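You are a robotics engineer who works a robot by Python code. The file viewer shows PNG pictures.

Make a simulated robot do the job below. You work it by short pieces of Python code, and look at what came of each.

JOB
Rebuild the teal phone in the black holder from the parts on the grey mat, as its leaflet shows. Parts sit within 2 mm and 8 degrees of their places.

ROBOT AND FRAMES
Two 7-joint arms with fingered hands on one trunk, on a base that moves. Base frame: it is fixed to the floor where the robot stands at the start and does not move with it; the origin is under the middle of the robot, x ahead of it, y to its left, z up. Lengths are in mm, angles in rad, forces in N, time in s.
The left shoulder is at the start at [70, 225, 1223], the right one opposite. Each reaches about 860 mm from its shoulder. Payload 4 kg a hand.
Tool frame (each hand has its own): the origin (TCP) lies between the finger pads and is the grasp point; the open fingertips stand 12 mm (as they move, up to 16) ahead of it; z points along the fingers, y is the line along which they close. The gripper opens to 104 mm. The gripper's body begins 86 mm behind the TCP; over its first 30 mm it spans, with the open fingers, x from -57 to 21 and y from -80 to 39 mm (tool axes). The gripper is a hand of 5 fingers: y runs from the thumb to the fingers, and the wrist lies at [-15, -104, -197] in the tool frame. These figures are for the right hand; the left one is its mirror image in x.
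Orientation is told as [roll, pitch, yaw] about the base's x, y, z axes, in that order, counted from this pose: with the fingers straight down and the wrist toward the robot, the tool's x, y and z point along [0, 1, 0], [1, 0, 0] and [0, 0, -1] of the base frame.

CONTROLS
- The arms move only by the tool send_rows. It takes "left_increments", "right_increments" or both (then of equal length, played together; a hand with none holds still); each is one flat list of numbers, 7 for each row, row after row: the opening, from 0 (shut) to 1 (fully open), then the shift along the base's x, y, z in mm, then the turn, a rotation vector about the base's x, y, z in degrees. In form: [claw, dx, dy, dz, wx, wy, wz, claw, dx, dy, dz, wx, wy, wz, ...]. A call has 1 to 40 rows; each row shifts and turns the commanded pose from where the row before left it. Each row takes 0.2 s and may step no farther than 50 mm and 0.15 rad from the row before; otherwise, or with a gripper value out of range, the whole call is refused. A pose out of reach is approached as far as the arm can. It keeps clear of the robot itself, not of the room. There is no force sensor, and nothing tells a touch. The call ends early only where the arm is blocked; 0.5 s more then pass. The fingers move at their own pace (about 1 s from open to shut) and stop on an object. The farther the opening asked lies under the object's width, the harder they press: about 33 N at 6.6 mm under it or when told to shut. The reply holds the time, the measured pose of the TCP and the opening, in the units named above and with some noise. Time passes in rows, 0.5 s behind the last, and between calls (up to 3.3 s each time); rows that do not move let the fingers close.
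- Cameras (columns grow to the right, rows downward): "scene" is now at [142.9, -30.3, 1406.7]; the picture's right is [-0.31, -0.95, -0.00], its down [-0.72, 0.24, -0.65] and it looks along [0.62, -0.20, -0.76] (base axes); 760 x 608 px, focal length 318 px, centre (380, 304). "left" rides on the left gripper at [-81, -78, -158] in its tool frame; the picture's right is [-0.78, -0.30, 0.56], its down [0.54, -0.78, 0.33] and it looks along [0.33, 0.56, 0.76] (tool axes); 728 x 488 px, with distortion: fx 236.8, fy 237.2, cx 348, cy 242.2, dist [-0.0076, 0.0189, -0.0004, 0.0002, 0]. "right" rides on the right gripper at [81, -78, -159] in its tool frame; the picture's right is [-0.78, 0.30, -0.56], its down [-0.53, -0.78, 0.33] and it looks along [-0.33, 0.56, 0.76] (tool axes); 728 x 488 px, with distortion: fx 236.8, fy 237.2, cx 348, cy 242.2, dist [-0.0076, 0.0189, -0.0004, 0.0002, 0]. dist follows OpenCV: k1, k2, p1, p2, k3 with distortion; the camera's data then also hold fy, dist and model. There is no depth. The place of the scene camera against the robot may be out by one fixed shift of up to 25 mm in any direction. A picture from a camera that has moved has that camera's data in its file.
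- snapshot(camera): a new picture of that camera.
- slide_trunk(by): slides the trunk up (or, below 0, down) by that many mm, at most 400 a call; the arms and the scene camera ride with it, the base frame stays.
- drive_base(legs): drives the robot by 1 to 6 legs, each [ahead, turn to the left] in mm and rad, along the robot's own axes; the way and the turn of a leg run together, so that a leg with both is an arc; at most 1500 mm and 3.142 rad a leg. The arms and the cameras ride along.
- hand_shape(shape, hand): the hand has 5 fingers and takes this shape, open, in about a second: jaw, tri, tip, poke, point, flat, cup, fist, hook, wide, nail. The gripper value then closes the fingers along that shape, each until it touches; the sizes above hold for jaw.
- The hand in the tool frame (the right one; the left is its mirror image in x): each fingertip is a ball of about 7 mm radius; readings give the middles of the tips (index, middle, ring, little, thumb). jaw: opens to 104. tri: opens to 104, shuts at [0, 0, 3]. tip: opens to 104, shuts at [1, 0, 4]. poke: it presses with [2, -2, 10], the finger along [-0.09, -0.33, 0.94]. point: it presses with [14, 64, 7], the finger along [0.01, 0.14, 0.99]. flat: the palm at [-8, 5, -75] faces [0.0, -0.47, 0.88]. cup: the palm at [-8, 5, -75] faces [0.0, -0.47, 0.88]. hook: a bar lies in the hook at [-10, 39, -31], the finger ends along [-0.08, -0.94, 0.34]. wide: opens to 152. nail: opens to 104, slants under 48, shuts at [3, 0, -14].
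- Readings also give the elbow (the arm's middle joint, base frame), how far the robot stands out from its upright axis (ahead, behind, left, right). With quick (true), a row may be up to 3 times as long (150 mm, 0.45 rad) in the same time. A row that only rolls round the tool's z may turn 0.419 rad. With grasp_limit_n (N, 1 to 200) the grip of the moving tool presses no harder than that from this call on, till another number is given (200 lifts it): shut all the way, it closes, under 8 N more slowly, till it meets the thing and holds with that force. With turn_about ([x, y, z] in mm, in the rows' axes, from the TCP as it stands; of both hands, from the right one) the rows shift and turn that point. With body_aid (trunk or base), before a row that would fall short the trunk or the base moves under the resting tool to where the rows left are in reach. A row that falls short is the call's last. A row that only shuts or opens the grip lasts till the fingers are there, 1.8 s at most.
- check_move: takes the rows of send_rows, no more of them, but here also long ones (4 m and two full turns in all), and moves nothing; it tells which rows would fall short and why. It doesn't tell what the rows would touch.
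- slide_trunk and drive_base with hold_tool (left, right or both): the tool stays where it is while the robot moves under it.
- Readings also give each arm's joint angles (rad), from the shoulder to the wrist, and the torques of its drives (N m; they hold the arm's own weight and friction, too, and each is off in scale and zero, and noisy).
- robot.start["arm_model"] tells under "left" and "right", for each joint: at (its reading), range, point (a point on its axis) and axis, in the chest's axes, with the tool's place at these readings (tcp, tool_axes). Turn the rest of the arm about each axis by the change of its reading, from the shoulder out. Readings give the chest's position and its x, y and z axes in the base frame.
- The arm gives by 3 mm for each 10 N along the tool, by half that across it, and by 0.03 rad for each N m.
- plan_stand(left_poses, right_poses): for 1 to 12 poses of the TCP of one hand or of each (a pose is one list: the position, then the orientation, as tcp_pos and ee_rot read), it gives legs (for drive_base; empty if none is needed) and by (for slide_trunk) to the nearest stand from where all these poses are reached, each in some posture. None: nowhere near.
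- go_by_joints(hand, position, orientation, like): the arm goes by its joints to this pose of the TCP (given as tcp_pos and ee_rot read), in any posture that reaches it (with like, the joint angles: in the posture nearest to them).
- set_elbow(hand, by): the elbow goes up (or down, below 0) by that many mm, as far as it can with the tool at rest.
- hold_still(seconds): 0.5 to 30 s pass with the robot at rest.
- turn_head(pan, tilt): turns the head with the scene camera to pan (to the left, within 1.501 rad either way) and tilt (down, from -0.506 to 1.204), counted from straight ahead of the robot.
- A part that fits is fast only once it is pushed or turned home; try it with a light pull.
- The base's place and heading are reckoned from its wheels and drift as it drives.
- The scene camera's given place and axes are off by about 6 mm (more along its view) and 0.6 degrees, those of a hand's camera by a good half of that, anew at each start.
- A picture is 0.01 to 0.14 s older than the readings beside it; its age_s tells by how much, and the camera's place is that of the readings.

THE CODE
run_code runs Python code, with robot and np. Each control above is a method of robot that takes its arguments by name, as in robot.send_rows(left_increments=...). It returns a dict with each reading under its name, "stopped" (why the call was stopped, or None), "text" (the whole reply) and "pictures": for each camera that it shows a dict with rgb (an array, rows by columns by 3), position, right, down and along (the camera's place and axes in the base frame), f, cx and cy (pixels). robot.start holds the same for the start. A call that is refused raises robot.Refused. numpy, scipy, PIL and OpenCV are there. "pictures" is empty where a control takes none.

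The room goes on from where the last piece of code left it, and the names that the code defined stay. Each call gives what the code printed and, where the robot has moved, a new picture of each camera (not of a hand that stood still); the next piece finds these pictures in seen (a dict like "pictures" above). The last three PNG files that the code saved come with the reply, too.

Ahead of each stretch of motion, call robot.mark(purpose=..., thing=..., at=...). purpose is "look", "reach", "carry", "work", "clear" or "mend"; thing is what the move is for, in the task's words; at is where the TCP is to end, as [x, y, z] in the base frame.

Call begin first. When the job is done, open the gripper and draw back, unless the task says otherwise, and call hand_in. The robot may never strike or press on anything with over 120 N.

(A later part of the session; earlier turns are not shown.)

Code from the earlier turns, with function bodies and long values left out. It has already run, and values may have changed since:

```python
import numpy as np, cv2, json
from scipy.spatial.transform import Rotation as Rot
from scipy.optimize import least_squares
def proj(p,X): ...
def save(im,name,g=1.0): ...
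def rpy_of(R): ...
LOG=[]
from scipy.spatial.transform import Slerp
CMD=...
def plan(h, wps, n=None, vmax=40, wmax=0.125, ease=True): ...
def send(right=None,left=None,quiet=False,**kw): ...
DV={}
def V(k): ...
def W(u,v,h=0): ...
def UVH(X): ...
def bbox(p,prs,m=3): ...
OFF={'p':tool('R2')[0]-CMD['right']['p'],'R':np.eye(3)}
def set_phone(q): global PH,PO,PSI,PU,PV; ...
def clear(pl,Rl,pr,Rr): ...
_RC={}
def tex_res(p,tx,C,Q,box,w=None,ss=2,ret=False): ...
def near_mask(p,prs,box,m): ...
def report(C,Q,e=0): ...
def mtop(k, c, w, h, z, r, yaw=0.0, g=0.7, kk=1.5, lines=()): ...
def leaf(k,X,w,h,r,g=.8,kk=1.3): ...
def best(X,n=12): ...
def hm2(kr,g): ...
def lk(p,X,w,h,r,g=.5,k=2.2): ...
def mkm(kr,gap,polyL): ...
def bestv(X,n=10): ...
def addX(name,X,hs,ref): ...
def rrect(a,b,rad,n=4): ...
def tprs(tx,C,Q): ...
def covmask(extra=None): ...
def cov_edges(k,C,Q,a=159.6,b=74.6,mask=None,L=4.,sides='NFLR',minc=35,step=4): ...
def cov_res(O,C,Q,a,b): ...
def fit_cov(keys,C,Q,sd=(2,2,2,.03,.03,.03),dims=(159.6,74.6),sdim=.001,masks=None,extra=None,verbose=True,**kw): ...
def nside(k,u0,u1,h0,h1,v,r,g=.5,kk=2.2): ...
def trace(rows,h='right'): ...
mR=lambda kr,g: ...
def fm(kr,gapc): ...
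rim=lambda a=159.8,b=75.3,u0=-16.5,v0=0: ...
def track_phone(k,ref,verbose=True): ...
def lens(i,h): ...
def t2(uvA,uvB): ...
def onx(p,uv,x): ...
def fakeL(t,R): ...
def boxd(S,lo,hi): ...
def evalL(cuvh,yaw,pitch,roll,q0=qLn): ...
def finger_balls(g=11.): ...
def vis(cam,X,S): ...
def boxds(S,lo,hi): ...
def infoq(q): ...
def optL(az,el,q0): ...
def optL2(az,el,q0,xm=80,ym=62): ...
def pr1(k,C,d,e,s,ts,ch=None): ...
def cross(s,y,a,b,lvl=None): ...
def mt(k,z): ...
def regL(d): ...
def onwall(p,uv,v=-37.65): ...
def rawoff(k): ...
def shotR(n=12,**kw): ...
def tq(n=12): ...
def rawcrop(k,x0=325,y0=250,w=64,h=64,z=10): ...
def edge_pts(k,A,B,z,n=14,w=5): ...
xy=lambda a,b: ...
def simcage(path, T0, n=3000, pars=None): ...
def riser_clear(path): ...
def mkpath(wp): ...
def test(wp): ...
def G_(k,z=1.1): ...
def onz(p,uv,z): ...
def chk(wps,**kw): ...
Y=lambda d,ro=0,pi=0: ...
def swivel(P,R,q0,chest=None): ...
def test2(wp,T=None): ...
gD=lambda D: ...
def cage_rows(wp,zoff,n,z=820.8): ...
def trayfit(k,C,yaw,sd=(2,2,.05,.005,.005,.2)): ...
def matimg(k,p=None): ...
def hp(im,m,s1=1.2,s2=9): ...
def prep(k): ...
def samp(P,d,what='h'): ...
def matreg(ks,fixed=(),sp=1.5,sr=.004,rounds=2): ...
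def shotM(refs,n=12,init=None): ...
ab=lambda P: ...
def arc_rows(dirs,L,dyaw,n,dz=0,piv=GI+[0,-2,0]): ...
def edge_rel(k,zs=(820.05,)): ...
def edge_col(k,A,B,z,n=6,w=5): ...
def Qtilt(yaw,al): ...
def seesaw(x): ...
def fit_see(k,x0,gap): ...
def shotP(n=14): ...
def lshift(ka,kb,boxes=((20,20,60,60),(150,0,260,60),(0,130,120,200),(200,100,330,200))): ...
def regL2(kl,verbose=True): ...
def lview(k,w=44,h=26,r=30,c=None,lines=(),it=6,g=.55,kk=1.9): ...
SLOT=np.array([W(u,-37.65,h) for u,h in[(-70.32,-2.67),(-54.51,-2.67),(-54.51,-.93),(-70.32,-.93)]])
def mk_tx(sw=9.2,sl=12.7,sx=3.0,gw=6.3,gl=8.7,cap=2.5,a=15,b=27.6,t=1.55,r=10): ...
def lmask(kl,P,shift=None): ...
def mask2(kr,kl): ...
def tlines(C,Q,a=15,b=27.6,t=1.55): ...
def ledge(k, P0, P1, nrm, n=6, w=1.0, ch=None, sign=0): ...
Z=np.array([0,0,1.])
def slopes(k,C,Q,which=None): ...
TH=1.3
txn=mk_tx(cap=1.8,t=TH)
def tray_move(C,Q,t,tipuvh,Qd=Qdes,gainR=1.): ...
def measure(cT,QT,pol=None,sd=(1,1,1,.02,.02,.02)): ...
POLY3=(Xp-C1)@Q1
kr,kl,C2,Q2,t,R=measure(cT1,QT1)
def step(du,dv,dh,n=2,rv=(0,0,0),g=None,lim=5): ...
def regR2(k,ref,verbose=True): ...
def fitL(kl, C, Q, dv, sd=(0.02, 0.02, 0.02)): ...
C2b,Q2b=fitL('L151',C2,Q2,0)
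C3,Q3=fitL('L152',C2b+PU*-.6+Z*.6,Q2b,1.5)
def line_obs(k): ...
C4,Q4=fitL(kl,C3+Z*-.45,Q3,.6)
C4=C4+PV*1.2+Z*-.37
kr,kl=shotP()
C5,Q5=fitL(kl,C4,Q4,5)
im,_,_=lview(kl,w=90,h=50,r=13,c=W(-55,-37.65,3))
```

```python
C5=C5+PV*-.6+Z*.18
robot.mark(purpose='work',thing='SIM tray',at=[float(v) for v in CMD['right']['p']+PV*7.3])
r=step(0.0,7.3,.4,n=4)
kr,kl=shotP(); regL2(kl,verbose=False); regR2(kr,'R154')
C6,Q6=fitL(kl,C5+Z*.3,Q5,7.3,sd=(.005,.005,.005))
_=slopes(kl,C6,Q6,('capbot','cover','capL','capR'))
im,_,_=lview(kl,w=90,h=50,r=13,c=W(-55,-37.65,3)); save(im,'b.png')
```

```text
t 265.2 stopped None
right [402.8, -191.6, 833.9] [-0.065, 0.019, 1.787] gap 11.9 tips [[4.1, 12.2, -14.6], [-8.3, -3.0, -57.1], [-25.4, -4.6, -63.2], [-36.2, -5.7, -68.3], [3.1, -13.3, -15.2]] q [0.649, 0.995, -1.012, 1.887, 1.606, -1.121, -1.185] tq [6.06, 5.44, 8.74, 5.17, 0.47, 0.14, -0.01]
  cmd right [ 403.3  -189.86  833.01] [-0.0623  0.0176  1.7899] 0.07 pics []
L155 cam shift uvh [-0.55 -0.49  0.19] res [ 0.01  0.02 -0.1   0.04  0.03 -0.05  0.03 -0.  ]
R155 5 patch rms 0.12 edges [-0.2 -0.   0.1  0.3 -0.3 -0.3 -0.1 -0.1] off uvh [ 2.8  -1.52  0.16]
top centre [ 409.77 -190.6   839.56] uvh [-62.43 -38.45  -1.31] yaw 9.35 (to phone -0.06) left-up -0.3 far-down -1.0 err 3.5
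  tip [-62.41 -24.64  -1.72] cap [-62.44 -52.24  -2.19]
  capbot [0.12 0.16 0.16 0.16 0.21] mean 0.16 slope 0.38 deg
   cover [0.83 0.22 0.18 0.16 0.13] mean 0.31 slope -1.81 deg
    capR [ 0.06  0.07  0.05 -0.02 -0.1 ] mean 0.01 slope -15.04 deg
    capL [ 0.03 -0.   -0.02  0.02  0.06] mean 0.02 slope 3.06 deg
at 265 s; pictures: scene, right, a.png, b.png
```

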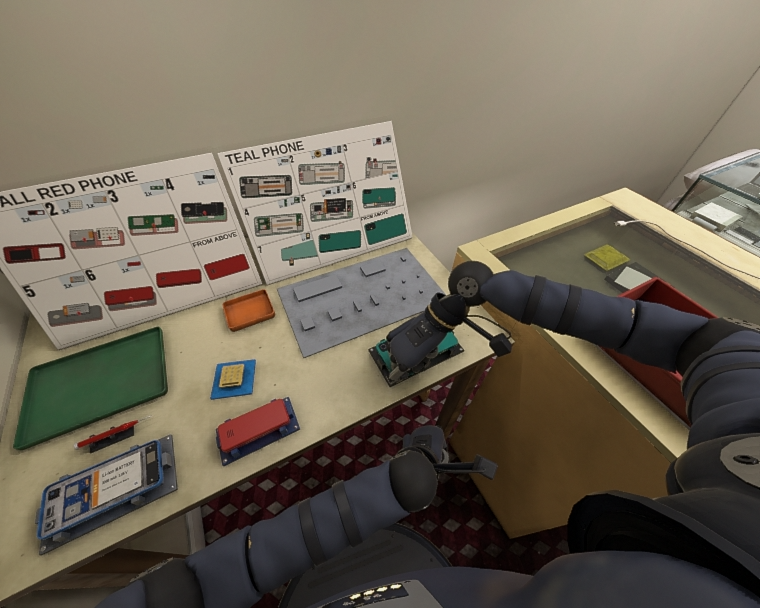

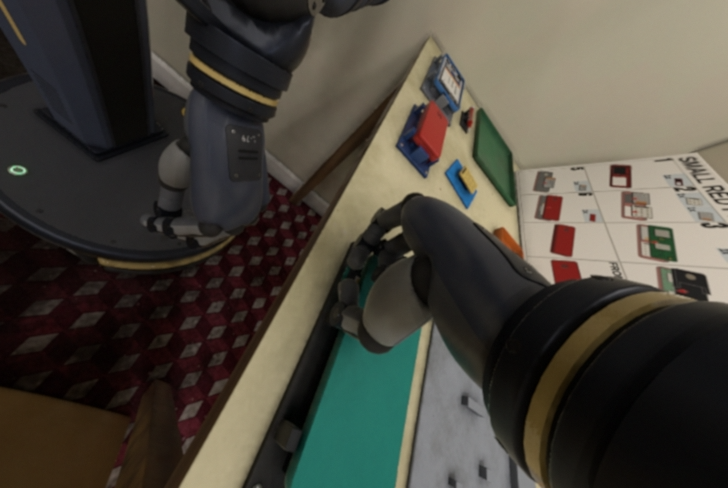

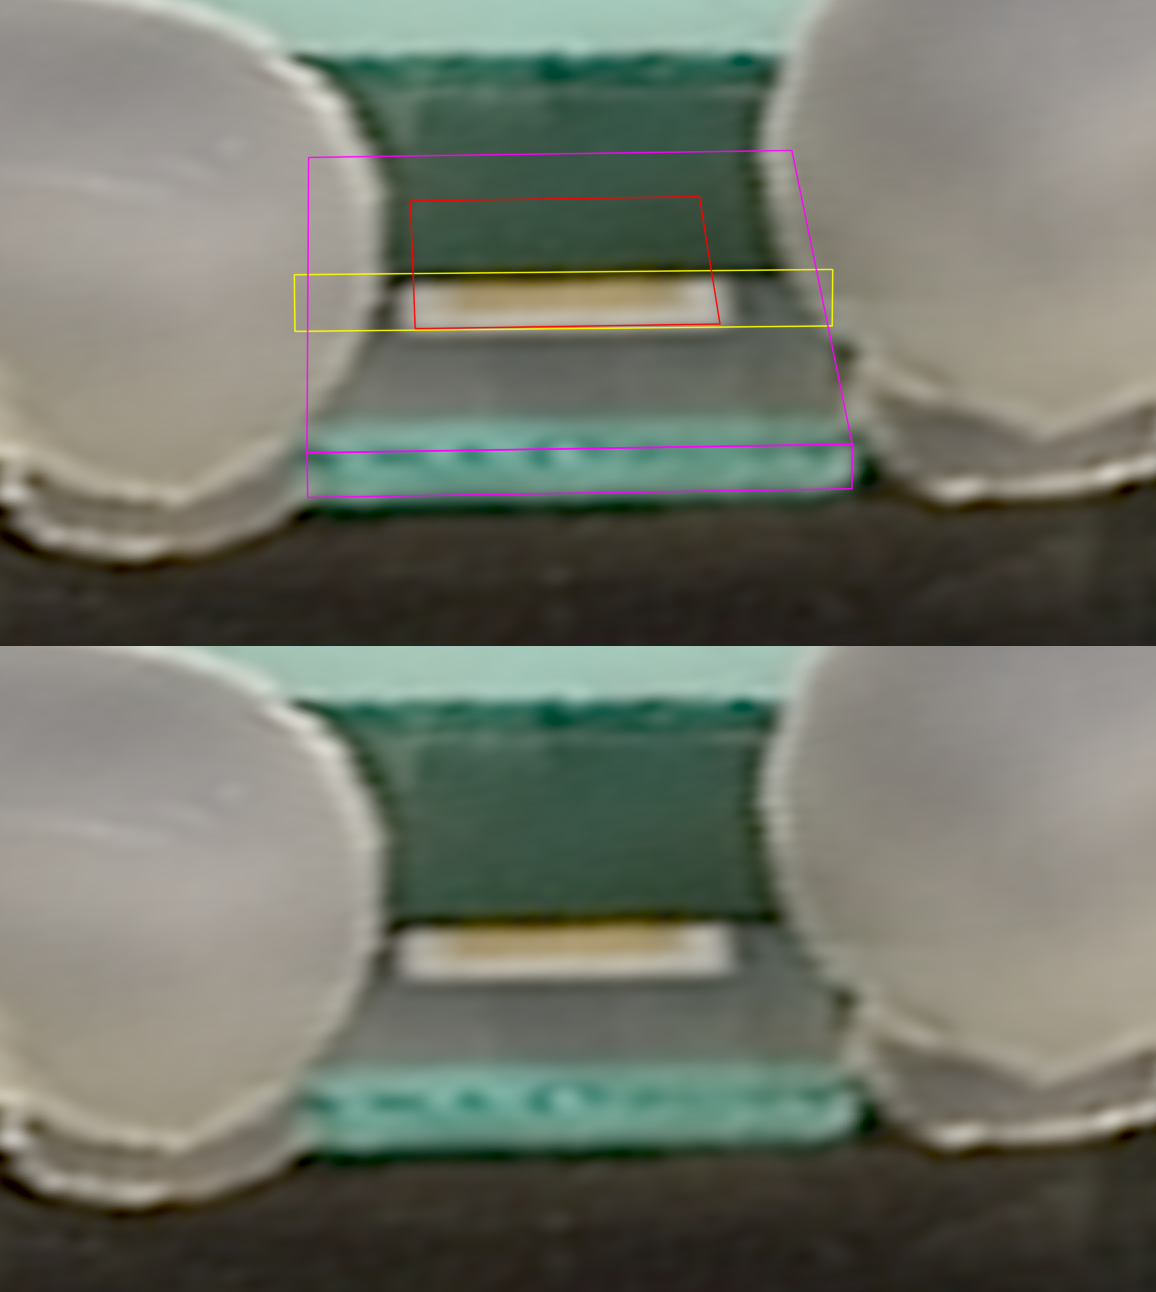

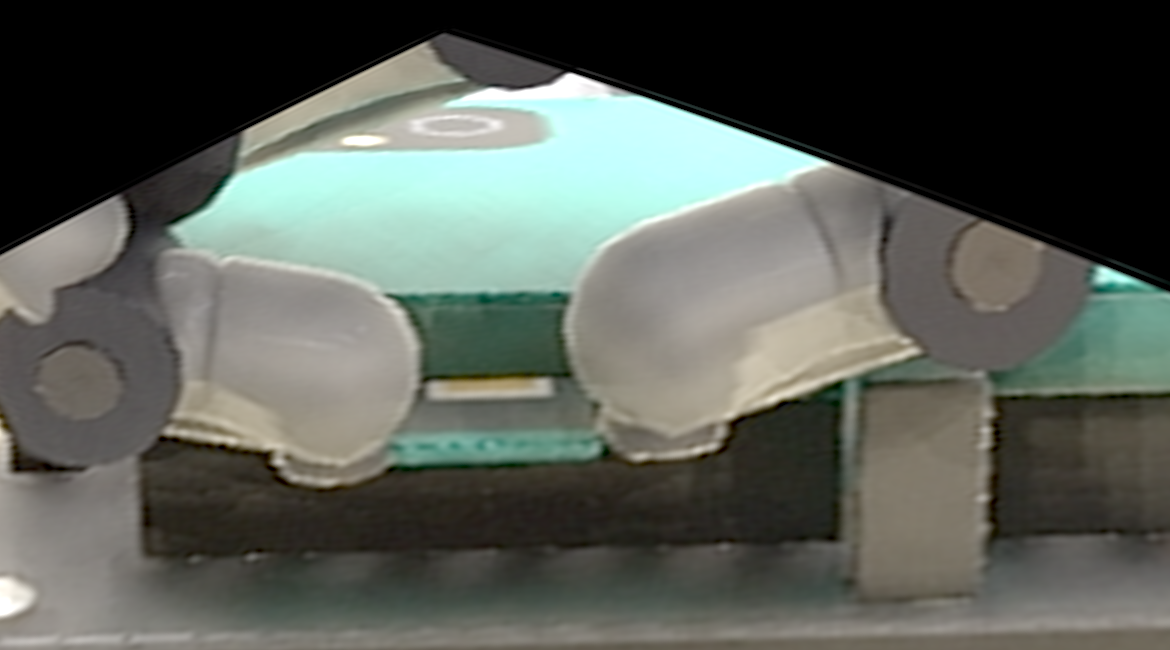

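```python
g=CMD['right']['g']; d=PV*1.5
robot.mark(purpose='clear',thing='SIM tray',at=[float(v) for v in CMD['right']['p']+d])
r=send(right=[[g,*d,0,0,0],[g,0,0,0,0,0,0],[.21,0,0,0,0,0,0]],grasp_limit_n=5)
kr,kl=shotP(); regL2(kl,verbose=False); regR2(kr,'R155')
C7,Q7=fitL(kl,C6,Q6,1.5,sd=(.02,.02,.02))
im,_,_=lview(kl,w=90,h=50,r=13,c=W(-55,-37.65,3)); save(im,'b.png')
for j,l in enumerate(LOG):
    if l.get('right_shape')=='nail' and l['right_finger_gap']>44: print(j,l['right_finger_gap'],l['right_fingertips'][0],l['right_fingertips'][4],l['right_fingertips'][1])
for uv in[(298,437),(318,445),(312,465),(292,457)]: print(np.ravel(UVH(onz(V('R150'),uv,W(0,0,.7)[2]))).round(1))
```

```text
t 266.6 stopped None
right [404.5, -190.6, 833.4] [-0.066, 0.021, 1.787] gap 20.8 tips [[4.1, 17.6, -13.6], [-8.3, -3.0, -57.1], [-25.4, -4.6, -63.2], [-36.2, -5.7, -68.3], [4.9, -18.1, -15.8]] q [0.651, 0.991, -1.012, 1.883, 1.604, -1.122, -1.185] tq [6.2, 6.13, 8.9, 5.24, 0.16, 0.17, 0.04]
  cmd right [ 404.78 -189.62  833.01] [-0.0623  0.0176  1.7899] 0.21 pics []
L156 cam shift uvh [-0.66 -0.79  0.33] res [-0.03  0.01  0.13  0.01 -0.01  0.01 -0.04 -0.02]
R156 5 patch rms 0.08 edges [-0.2 -0.1  0.1  0.3 -0.3 -0.2 -0.1 -0. ] off uvh [ 2.58 -1.79  0.65]
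top centre [ 411.25 -190.34  839.18] uvh [-62.44 -36.95  -1.68] yaw 9.90 (to phone 0.48) left-up 0.2 far-down 0.1 err 5.0
  tip [-62.55 -23.15  -2.36] cap [-62.32 -50.75  -2.3 ]
0 103.0 [1.8, 57.5, 2.8] [-0.5, -59.1, 2.0] [-8.5, -3.9, -42.2]
1 103.9 [-0.3, 58.1, 1.9] [-0.2, -60.2, 2.1] [-8.9, -4.1, -47.2]
88 60.9 [0.5, 37.4, -3.6] [0.7, -38.7, -5.8] [-9.1, -3.7, -46.2]
89 57.4 [0.0, 31.8, -6.5] [-0.1, -33.1, -8.1] [-8.8, -4.2, -48.2]
91 54.8 [0.3, 34.5, -7.5] [-0.4, -35.6, -9.0] [-8.8, -3.7, -47.0]
92 55.1 [0.3, 34.5, -7.5] [-0.4, -35.6, -9.0] [-8.8, -3.7, -47.0]
93 62.1 [-0.2, 38.8, -3.4] [-1.0, -38.9, -4.9] [-8.8, -3.7, -47.0]
94 88.2 [0.0, 51.9, 4.2] [0.0, -52.3, 3.8] [-8.8, -3.7, -47.0]
95 88.2 [0.0, 51.9, 4.2] [0.0, -52.3, 3.8] [-8.8, -3.7, -47.0]
96 83.2 [0.0, 44.8, 5.0] [-0.2, -46.1, 3.8] [-8.9, -3.8, -56.9]
97 83.1 [0.0, 44.8, 5.0] [-0.2, -46.1, 3.8] [-9.0, -3.6, -59.4]
98 83.1 [0.0, 44.8, 5.0] [-0.2, -46.1, 3.8] [-9.0, -3.6, -59.4]
99 83.3 [0.0, 44.8, 5.0] [-1.9, -46.0, 4.2] [-9.0, -3.6, -59.4]
100 83.4 [0.0, 44.8, 5.0] [0.3, -45.4, 3.8] [-9.0, -3.6, -59.4]
101 83.5 [0.0, 44.8, 5.0] [0.3, -45.4, 3.8] [-9.0, -3.6, -59.4]
102 88.6 [0.0, 48.3, 5.7] [-0.7, -49.1, 3.9] [-9.6, -4.7, -55.3]
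115 44.5 [0.7, 30.6, -14.0] [0.9, -31.0, -13.7] [-7.3, -4.2, -46.9]
116 44.5 [0.7, 30.6, -14.0] [0.9, -31.0, -13.7] [-7.3, -4.2, -46.9]
123 88.0 [0.1, 50.3, 4.4] [-0.3, -50.5, 3.2] [-9.0, -4.0, -46.8]
124 88.0 [0.1, 50.3, 4.4] [-0.3, -50.5, 3.2] [-9.0, -4.0, -46.8]
125 72.5 [0.8, 41.3, 3.7] [-0.2, -42.7, 3.1] [-9.1, -3.1, -57.6]
126 71.8 [0.8, 41.3, 3.7] [-0.2, -42.7, 3.1] [-9.1, -3.1, -57.6]
127 71.8 [0.8, 41.3, 3.7] [0.1, -41.8, 2.3] [-9.1, -3.1, -57.6]
128 71.7 [0.8, 41.3, 3.7] [0.1, -41.8, 2.3] [-9.1, -3.1, -57.6]
129 82.5 [-0.2, 48.9, 3.9] [0.0, -49.0, 3.3] [-8.8, -4.3, -48.3]
[ 38.3 -53.7   0.7]
[ 37.4 -40.1   0.7]
[ 45.7 -39.3   0.7]
[ 46.3 -52.4   0.7]
at 267 s; pictures: scene, right, a.png, b.png
```

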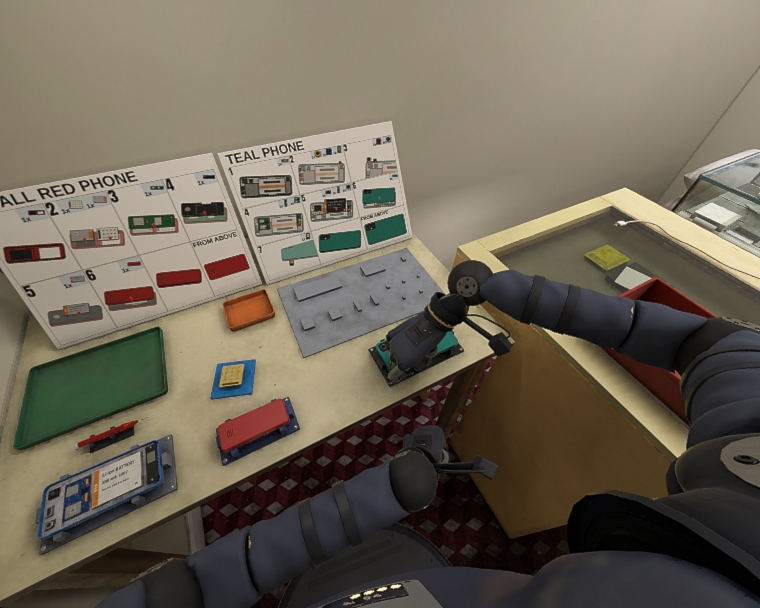

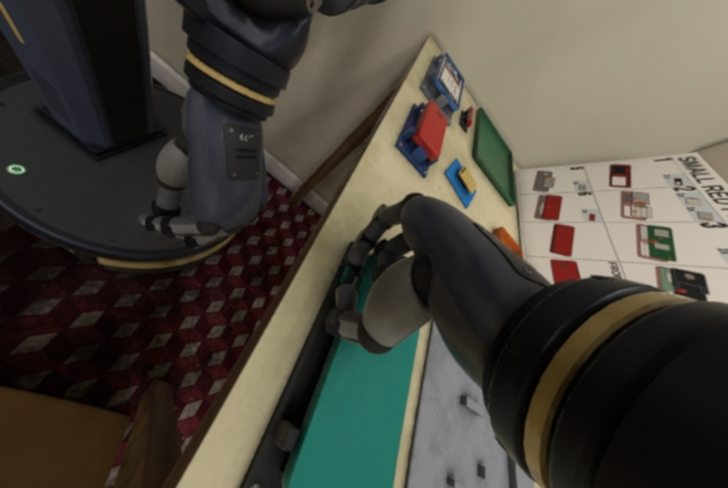

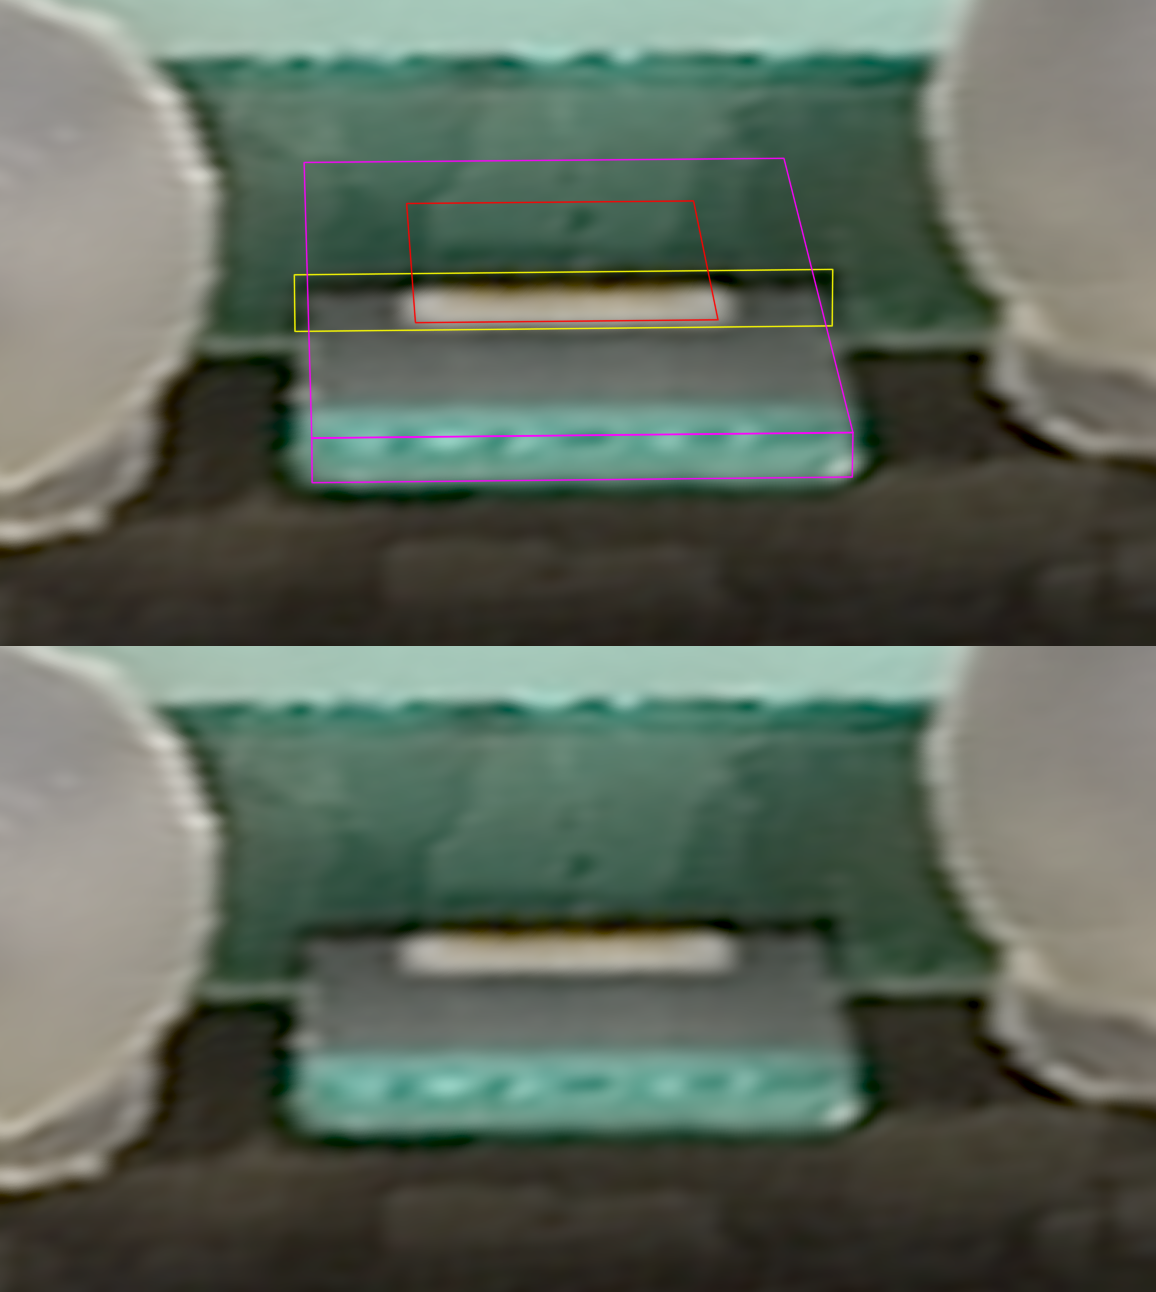

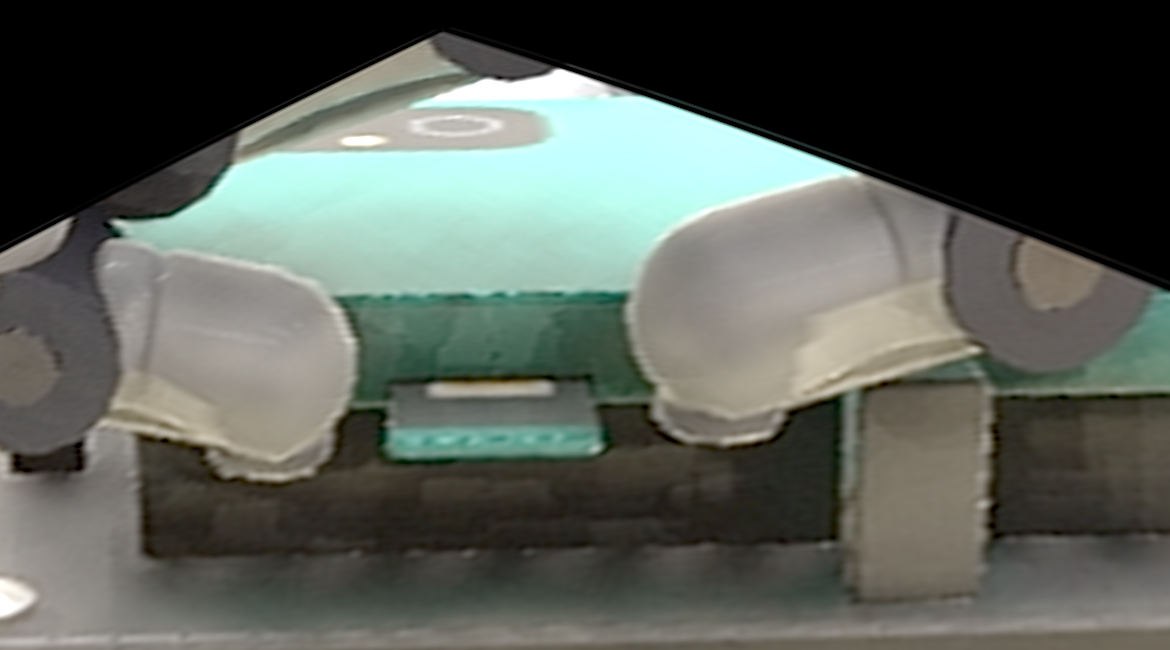

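```python
gU=.72; GU=np.array([0.5,43.6,3.9])
Rp=Rot.from_rotvec(PU*np.radians(12)).as_matrix()@Y(91.4)
if (Rp@[0,0,-1])@PV>0: Rp=Rot.from_rotvec(-PU*np.radians(12)).as_matrix()@Y(91.4)
print('lean',((Rp@[0,0,-1])@PV).round(2),np.degrees(rpy_of(Rp)).round(1))
OFF['p']=PU*2.3+PV*-1.0+Z*-.2
Xb=W(-64.2,-50.7-7.2-4,-1.9); pb=Xb-Rp@GU-OFF['p']; p0=CMD['right']['p']; print(np.ravel(UVH(p0)),np.ravel(UVH(pb)),'thumb',np.ravel(UVH(Xb+Rp@[-.5,-87.6,-.7])))
robot.mark(purpose='reach',thing='SIM tray',at=[float(v) for v in pb])
Rm=Slerp([0,1],Rot.from_matrix([CMD['right']['R'],Rp]))([.15,.6]).as_matrix()
rows=plan('right',[(p0-PV*10+Z*4,Rm[0],.23),(p0-PV*20+Z*13+PU*17,Rm[1],.5),(pb-PV*2+Z*2,Rp,gU),(pb,Rp,gU)],n=9)
def tips(g):
    w=g*104; b=np.clip((w-48)/20,0,1); return np.array([2.5*(1-b),w/2+7,-13.7+17.6*b]),np.array([2.5*(1-b),-w/2-7.5,-14.8+18*b])
for P,R,g in trace(rows):
    a,b=tips(g); print(round(g,2),'idx',np.ravel(UVH(P+OFF['p']+R@a)).round(0),'th',np.ravel(UVH(P+OFF['p']+R@b)).round(0),clear(CMD['left']['p'],CMD['left']['R'],P,R).round(0))
print(robot.check_move(right_increments=[float(v) for v in np.vstack([rows,[gU,*(PV*21),0,0,0]]).ravel()])['text'][:30])
```

```text
lean -0.21 [-11.9  -1.7  91.6]
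[-64.21148134 -43.21846724  -7.8569397 ] [-23.25657781 -67.17592978   0.95313826] thumb [ 22.61318221 -73.51455945  -3.65311241]
0.22 idx [-81. -53.   7.] th [-44. -51.   8.] 56.0
0.23 idx [-81. -58.   9.] th [-43. -57.  10.] 53.0
0.3 idx [-82. -61.  12.] th [-36. -61.  14.] 52.0
0.4 idx [-81. -65.  16.] th [-25. -66.  17.] 52.0
0.5 idx [-78. -66.  15.] th [-12. -70.  16.] 52.0
0.58 idx [-72. -65.   7.] th [  3. -72.   7.] 53.0
0.66 idx [-65. -64.   1.] th [ 17. -74.  -0.] 54.0
0.72 idx [-65. -63.   0.] th [ 24. -76.  -2.] 54.0
0.72 idx [-65. -61.  -2.] th [ 24. -74.  -4.] 54.0
every row is in reach
right fi
at 267 s; pictures: scene
```

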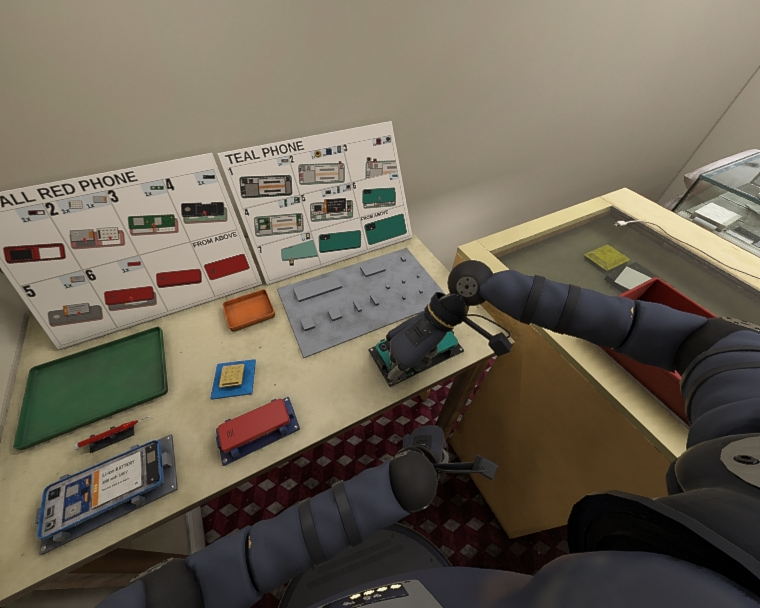

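```python
r=send(right=rows,grasp_limit_n=30)
kr,kl=shotP(); 
try: regL2(kl)
except Exception as e: print(e); DV[kl]=DV['L156'].copy()
im,toW,bkW=lview(kl,w=70,h=44,r=17,c=W(-60,-37.65,-2),lines=[(SLOT,(255,255,0))]+tlines(C7,Q7,t=TH)[:2]); save(im,'b.png')
print(rawoff(kr).round(2)); save(rawcrop(kr,310,200,110,110,7),'a.png')
```

```text
t 268.9 stopped None
right [386.8, -236.4, 843.4] [-0.206, -0.027, 1.594] gap 71.7 tips [[0.0, 43.9, 3.4], [-9.6, -3.1, -47.5], [-25.7, -6.2, -56.8], [-37.2, -7.5, -62.0], [1.2, -44.9, 2.8]] q [0.461, 1.258, -0.935, 2.044, 1.639, -0.785, -1.203] tq [3.94, 8.82, 8.03, 5.52, 0.38, 0.27, 0.07]
  cmd right [ 387.84 -233.94  841.82] [-0.2075 -0.029   1.5983] 0.72 pics []
   [ 79.  144.5] 0.99 [ 0.75 -0.76]
   [170.  64.] 0.96 [ 0.45 -0.66]
   [241.   8.] 0.37 [-1.09  0.83]
   [ 89. 157.] 0.99 [ 0.78 -0.78]
L157 cam shift uvh [-0.55 -0.31  0.06] res [-0.01 -0.01  0.07  0.04 -0.05 -0.02]
[-0.36 -3.24  0.38]
at 269 s; pictures: scene, right, b.png, a.png
```

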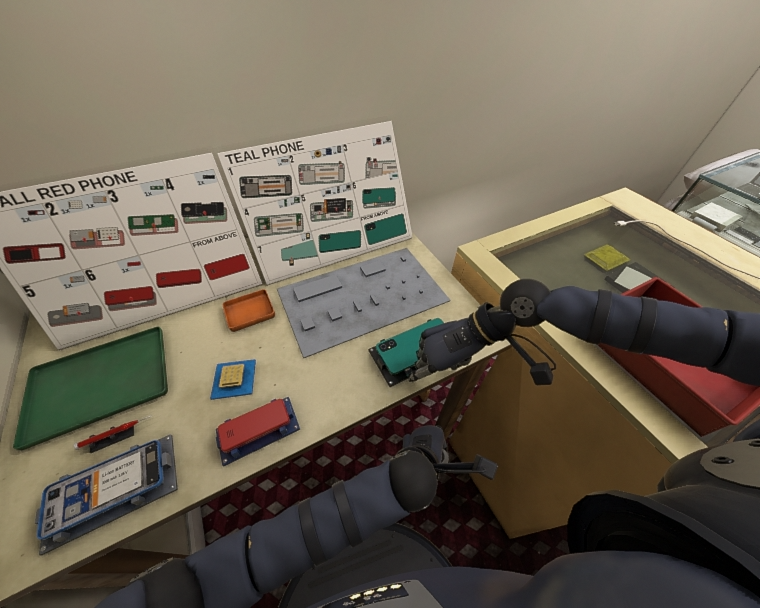

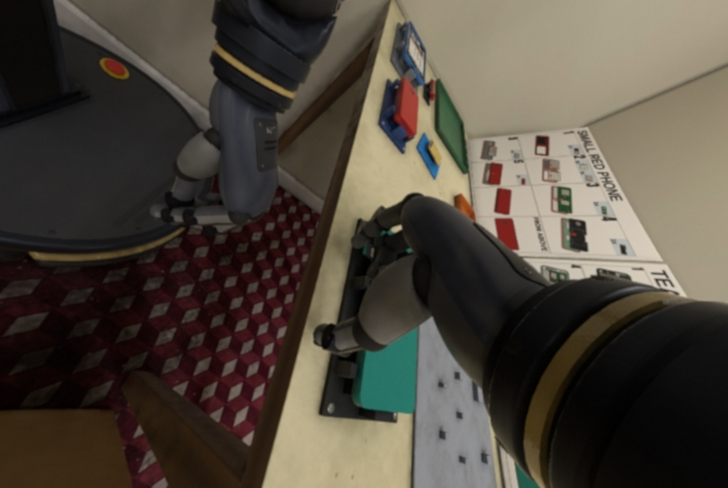

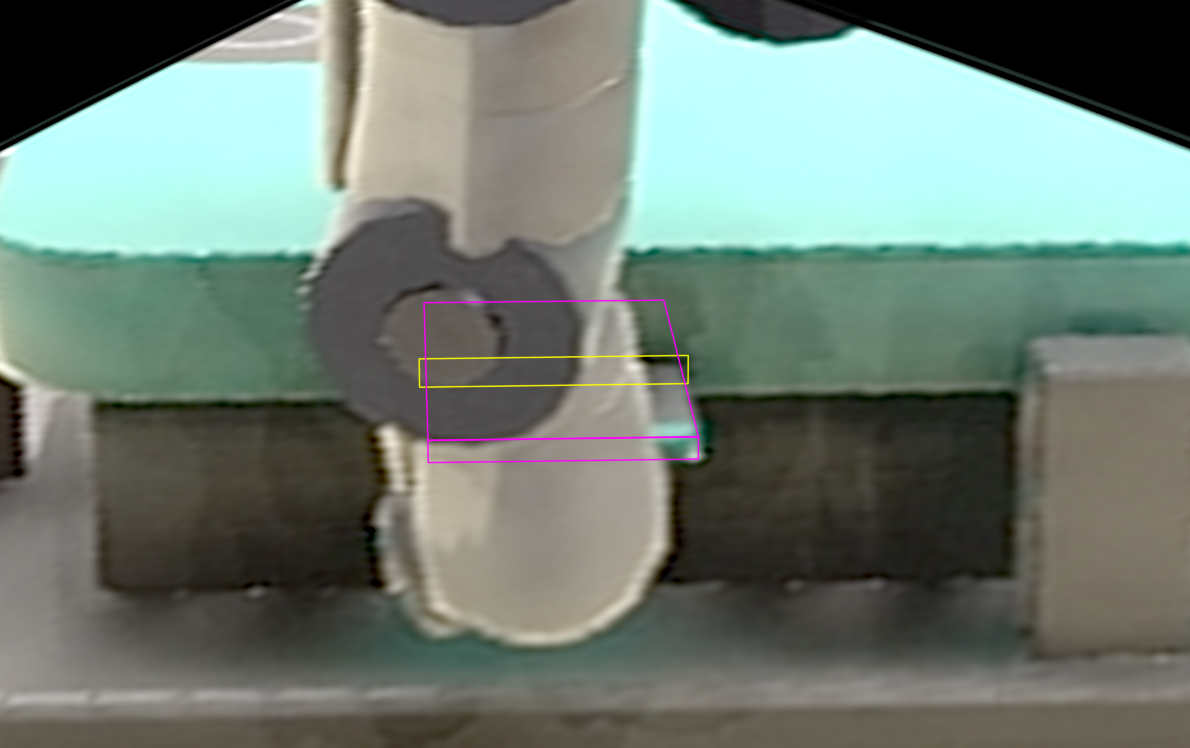

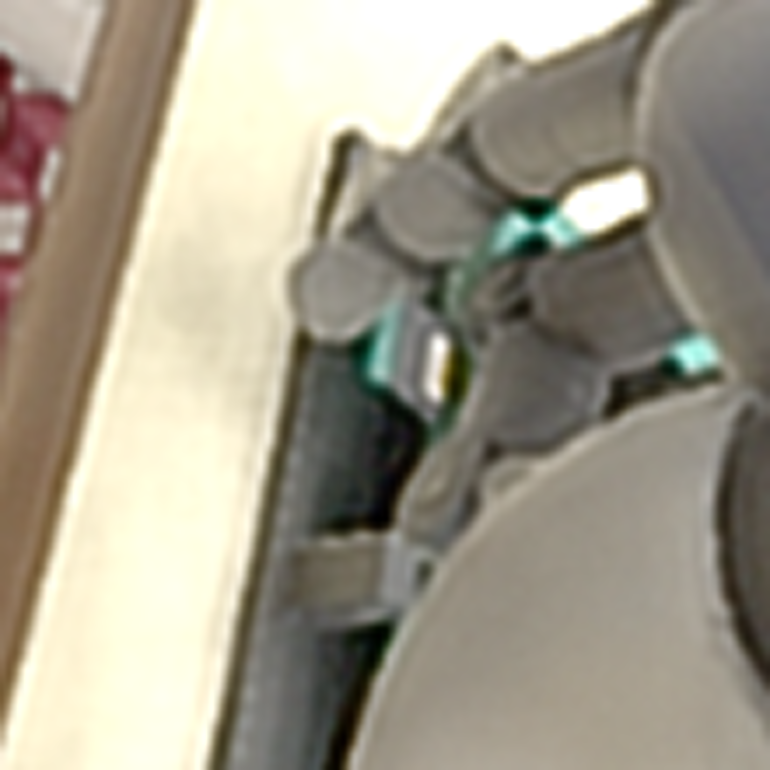

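```python
print(onwall(V(kl),bkW([[545,520]]),-62).round(1),onwall(V(kl),bkW([[563,450]]),-50.7).round(1))
robot.mark(purpose='work',thing='SIM tray',at=[float(v) for v in CMD['right']['p']+PV*15])
w=np.array([.16,.22,.24,.22,.16]); d=PV*15+Z*.6
r=send(right=[[gU,*(d*a),0,0,0] for a in w],grasp_limit_n=30)
def look2():
    kr,kl=shotP()
    try: regL2(kl,verbose=False)
    except Exception as e: print(e); DV[kl]=DV['L157'].copy()
    im,to,bk=lview(kl,w=44,h=26,r=26,c=W(-60,-37.65,-3),lines=[(SLOT,(255,255,0))]); save(im,'b.png')
    print(rawoff(kr).round(2)); save(rawcrop(kr,330,215,70,70,11),'a.png'); return kr,kl,to,bk
kr,kl,toW,bkW=look2()
```

```text
[[-63.7 -62.   -2.5]] [[-62.3 -50.7  -2.4]]
t 270.2 stopped None
right [402.6, -233.4, 843.2] [-0.205, -0.027, 1.596] gap 71.4 tips [[0.0, 43.9, 3.4], [-9.6, -3.1, -47.5], [-25.7, -6.2, -56.8], [-37.2, -7.5, -62.0], [0.2, -46.3, 2.5]] q [0.489, 1.215, -0.93, 1.998, 1.639, -0.824, -1.206] tq [4.58, 7.58, 8.91, 4.69, 0.47, 0.22, 0.03]
  cmd right [ 402.64 -231.49  842.42] [-0.2075 -0.029   1.5983] 0.72 pics []
L158 cam shift uvh [-0.52 -0.29  0.1 ] res [-0.03 -0.    0.   -0.01  0.03  0.02]
[-0.47 -3.72  0.23]
at 270 s; pictures: scene, right, b.png, a.png
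```

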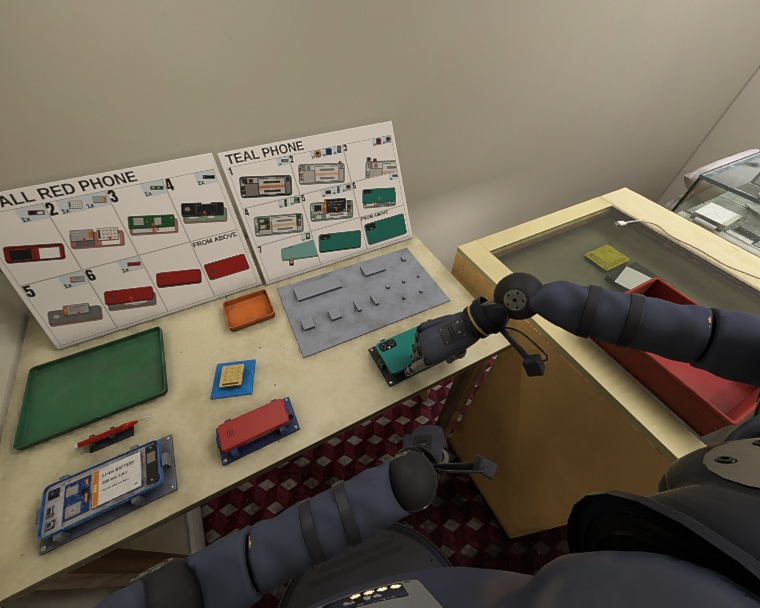

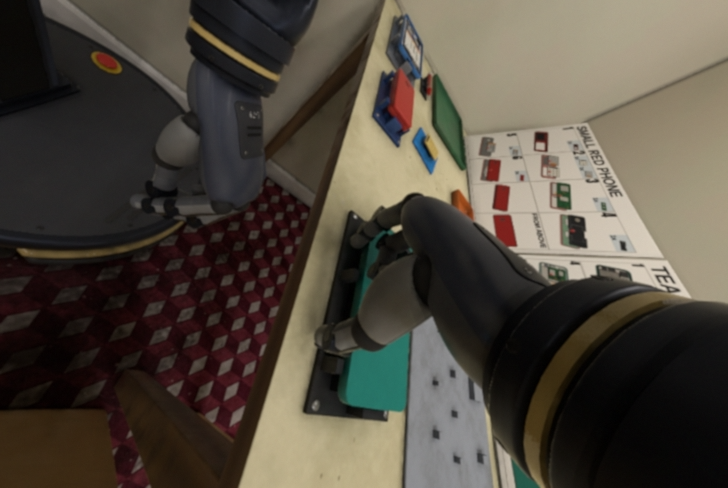

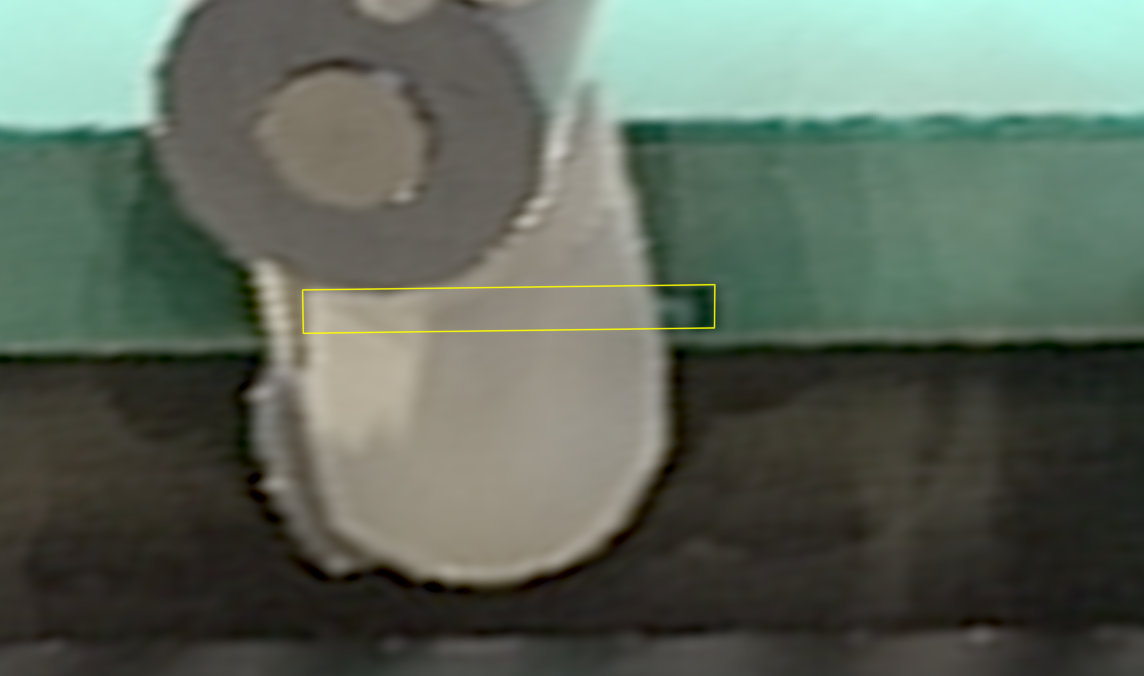

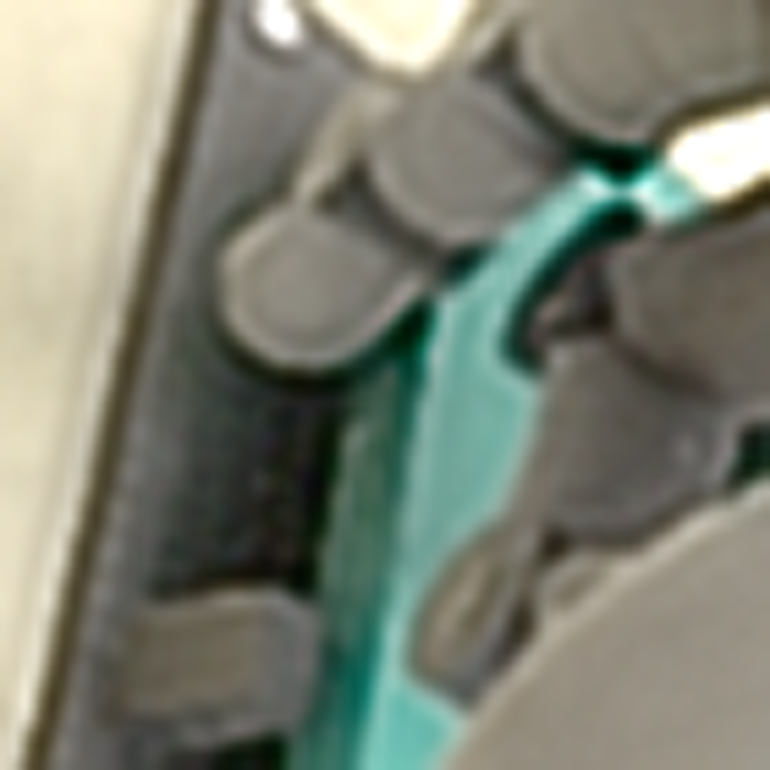

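```python
kA,klA=kr,kl
robot.mark(purpose='work',thing='SIM tray',at=[float(v) for v in CMD['right']['p']+PV*4])
d=PV*4+Z*.5
r=send(right=[[gU,*(d*.6),0,0,0],[gU,*(d*.4),0,0,0],[gU,0,0,0,0,0,0]],grasp_limit_n=30)
kr,kl,toW,bkW=look2()
a=[lview(z,w=30,h=18,r=26,c=W(-58,-37.65,-2),lines=[(SLOT,(255,255,0))],kk=2.6)[0] for z in(klA,kl)]
save(np.vstack([np.hstack(a),np.hstack([cv2.resize(rawcrop(z,330,215,70,70,11),(780,780)) for z in(kA,kr)])]),'a.png')
for z in(klA,kl): print(ledge(z,W(-52,-37.65,5.55),W(-38,-37.65,5.55),Z,n=3,w=1.,sign=1).round(2),ledge(z,W(-52,-37.65,-3.3),W(-38,-37.65,-3.3),Z,n=3,w=.9,sign=1).round(2))
```

```text
t 271.0 stopped None
right [404.3, -233.1, 842.9] [-0.206, -0.028, 1.599] gap 71.4 tips [[0.9, 43.9, 4.3], [-9.6, -3.1, -47.5], [-25.7, -6.2, -56.8], [-37.2, -7.5, -62.0], [0.2, -46.3, 2.5]] q [0.497, 1.204, -0.929, 1.99, 1.639, -0.836, -1.206] tq [5.16, 7.3, 10.09, 3.94, 0.3, 0.7, 0.01]
  cmd right [ 406.59 -230.83  842.92] [-0.2075 -0.029   1.5983] 0.72 pics []
L159 cam shift uvh [-0.53 -0.83  0.29] res [-0.06 -0.03  0.13  0.05 -0.02 -0.01]
[-1.23 -1.95 -1.44]
[0.13 0.16 0.13] [-0.01 -0.04 -0.02]
[0.11 0.18 0.16] [-0.04 -0.04 -0.05]
at 271 s; pictures: scene, b.png, a.png
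```

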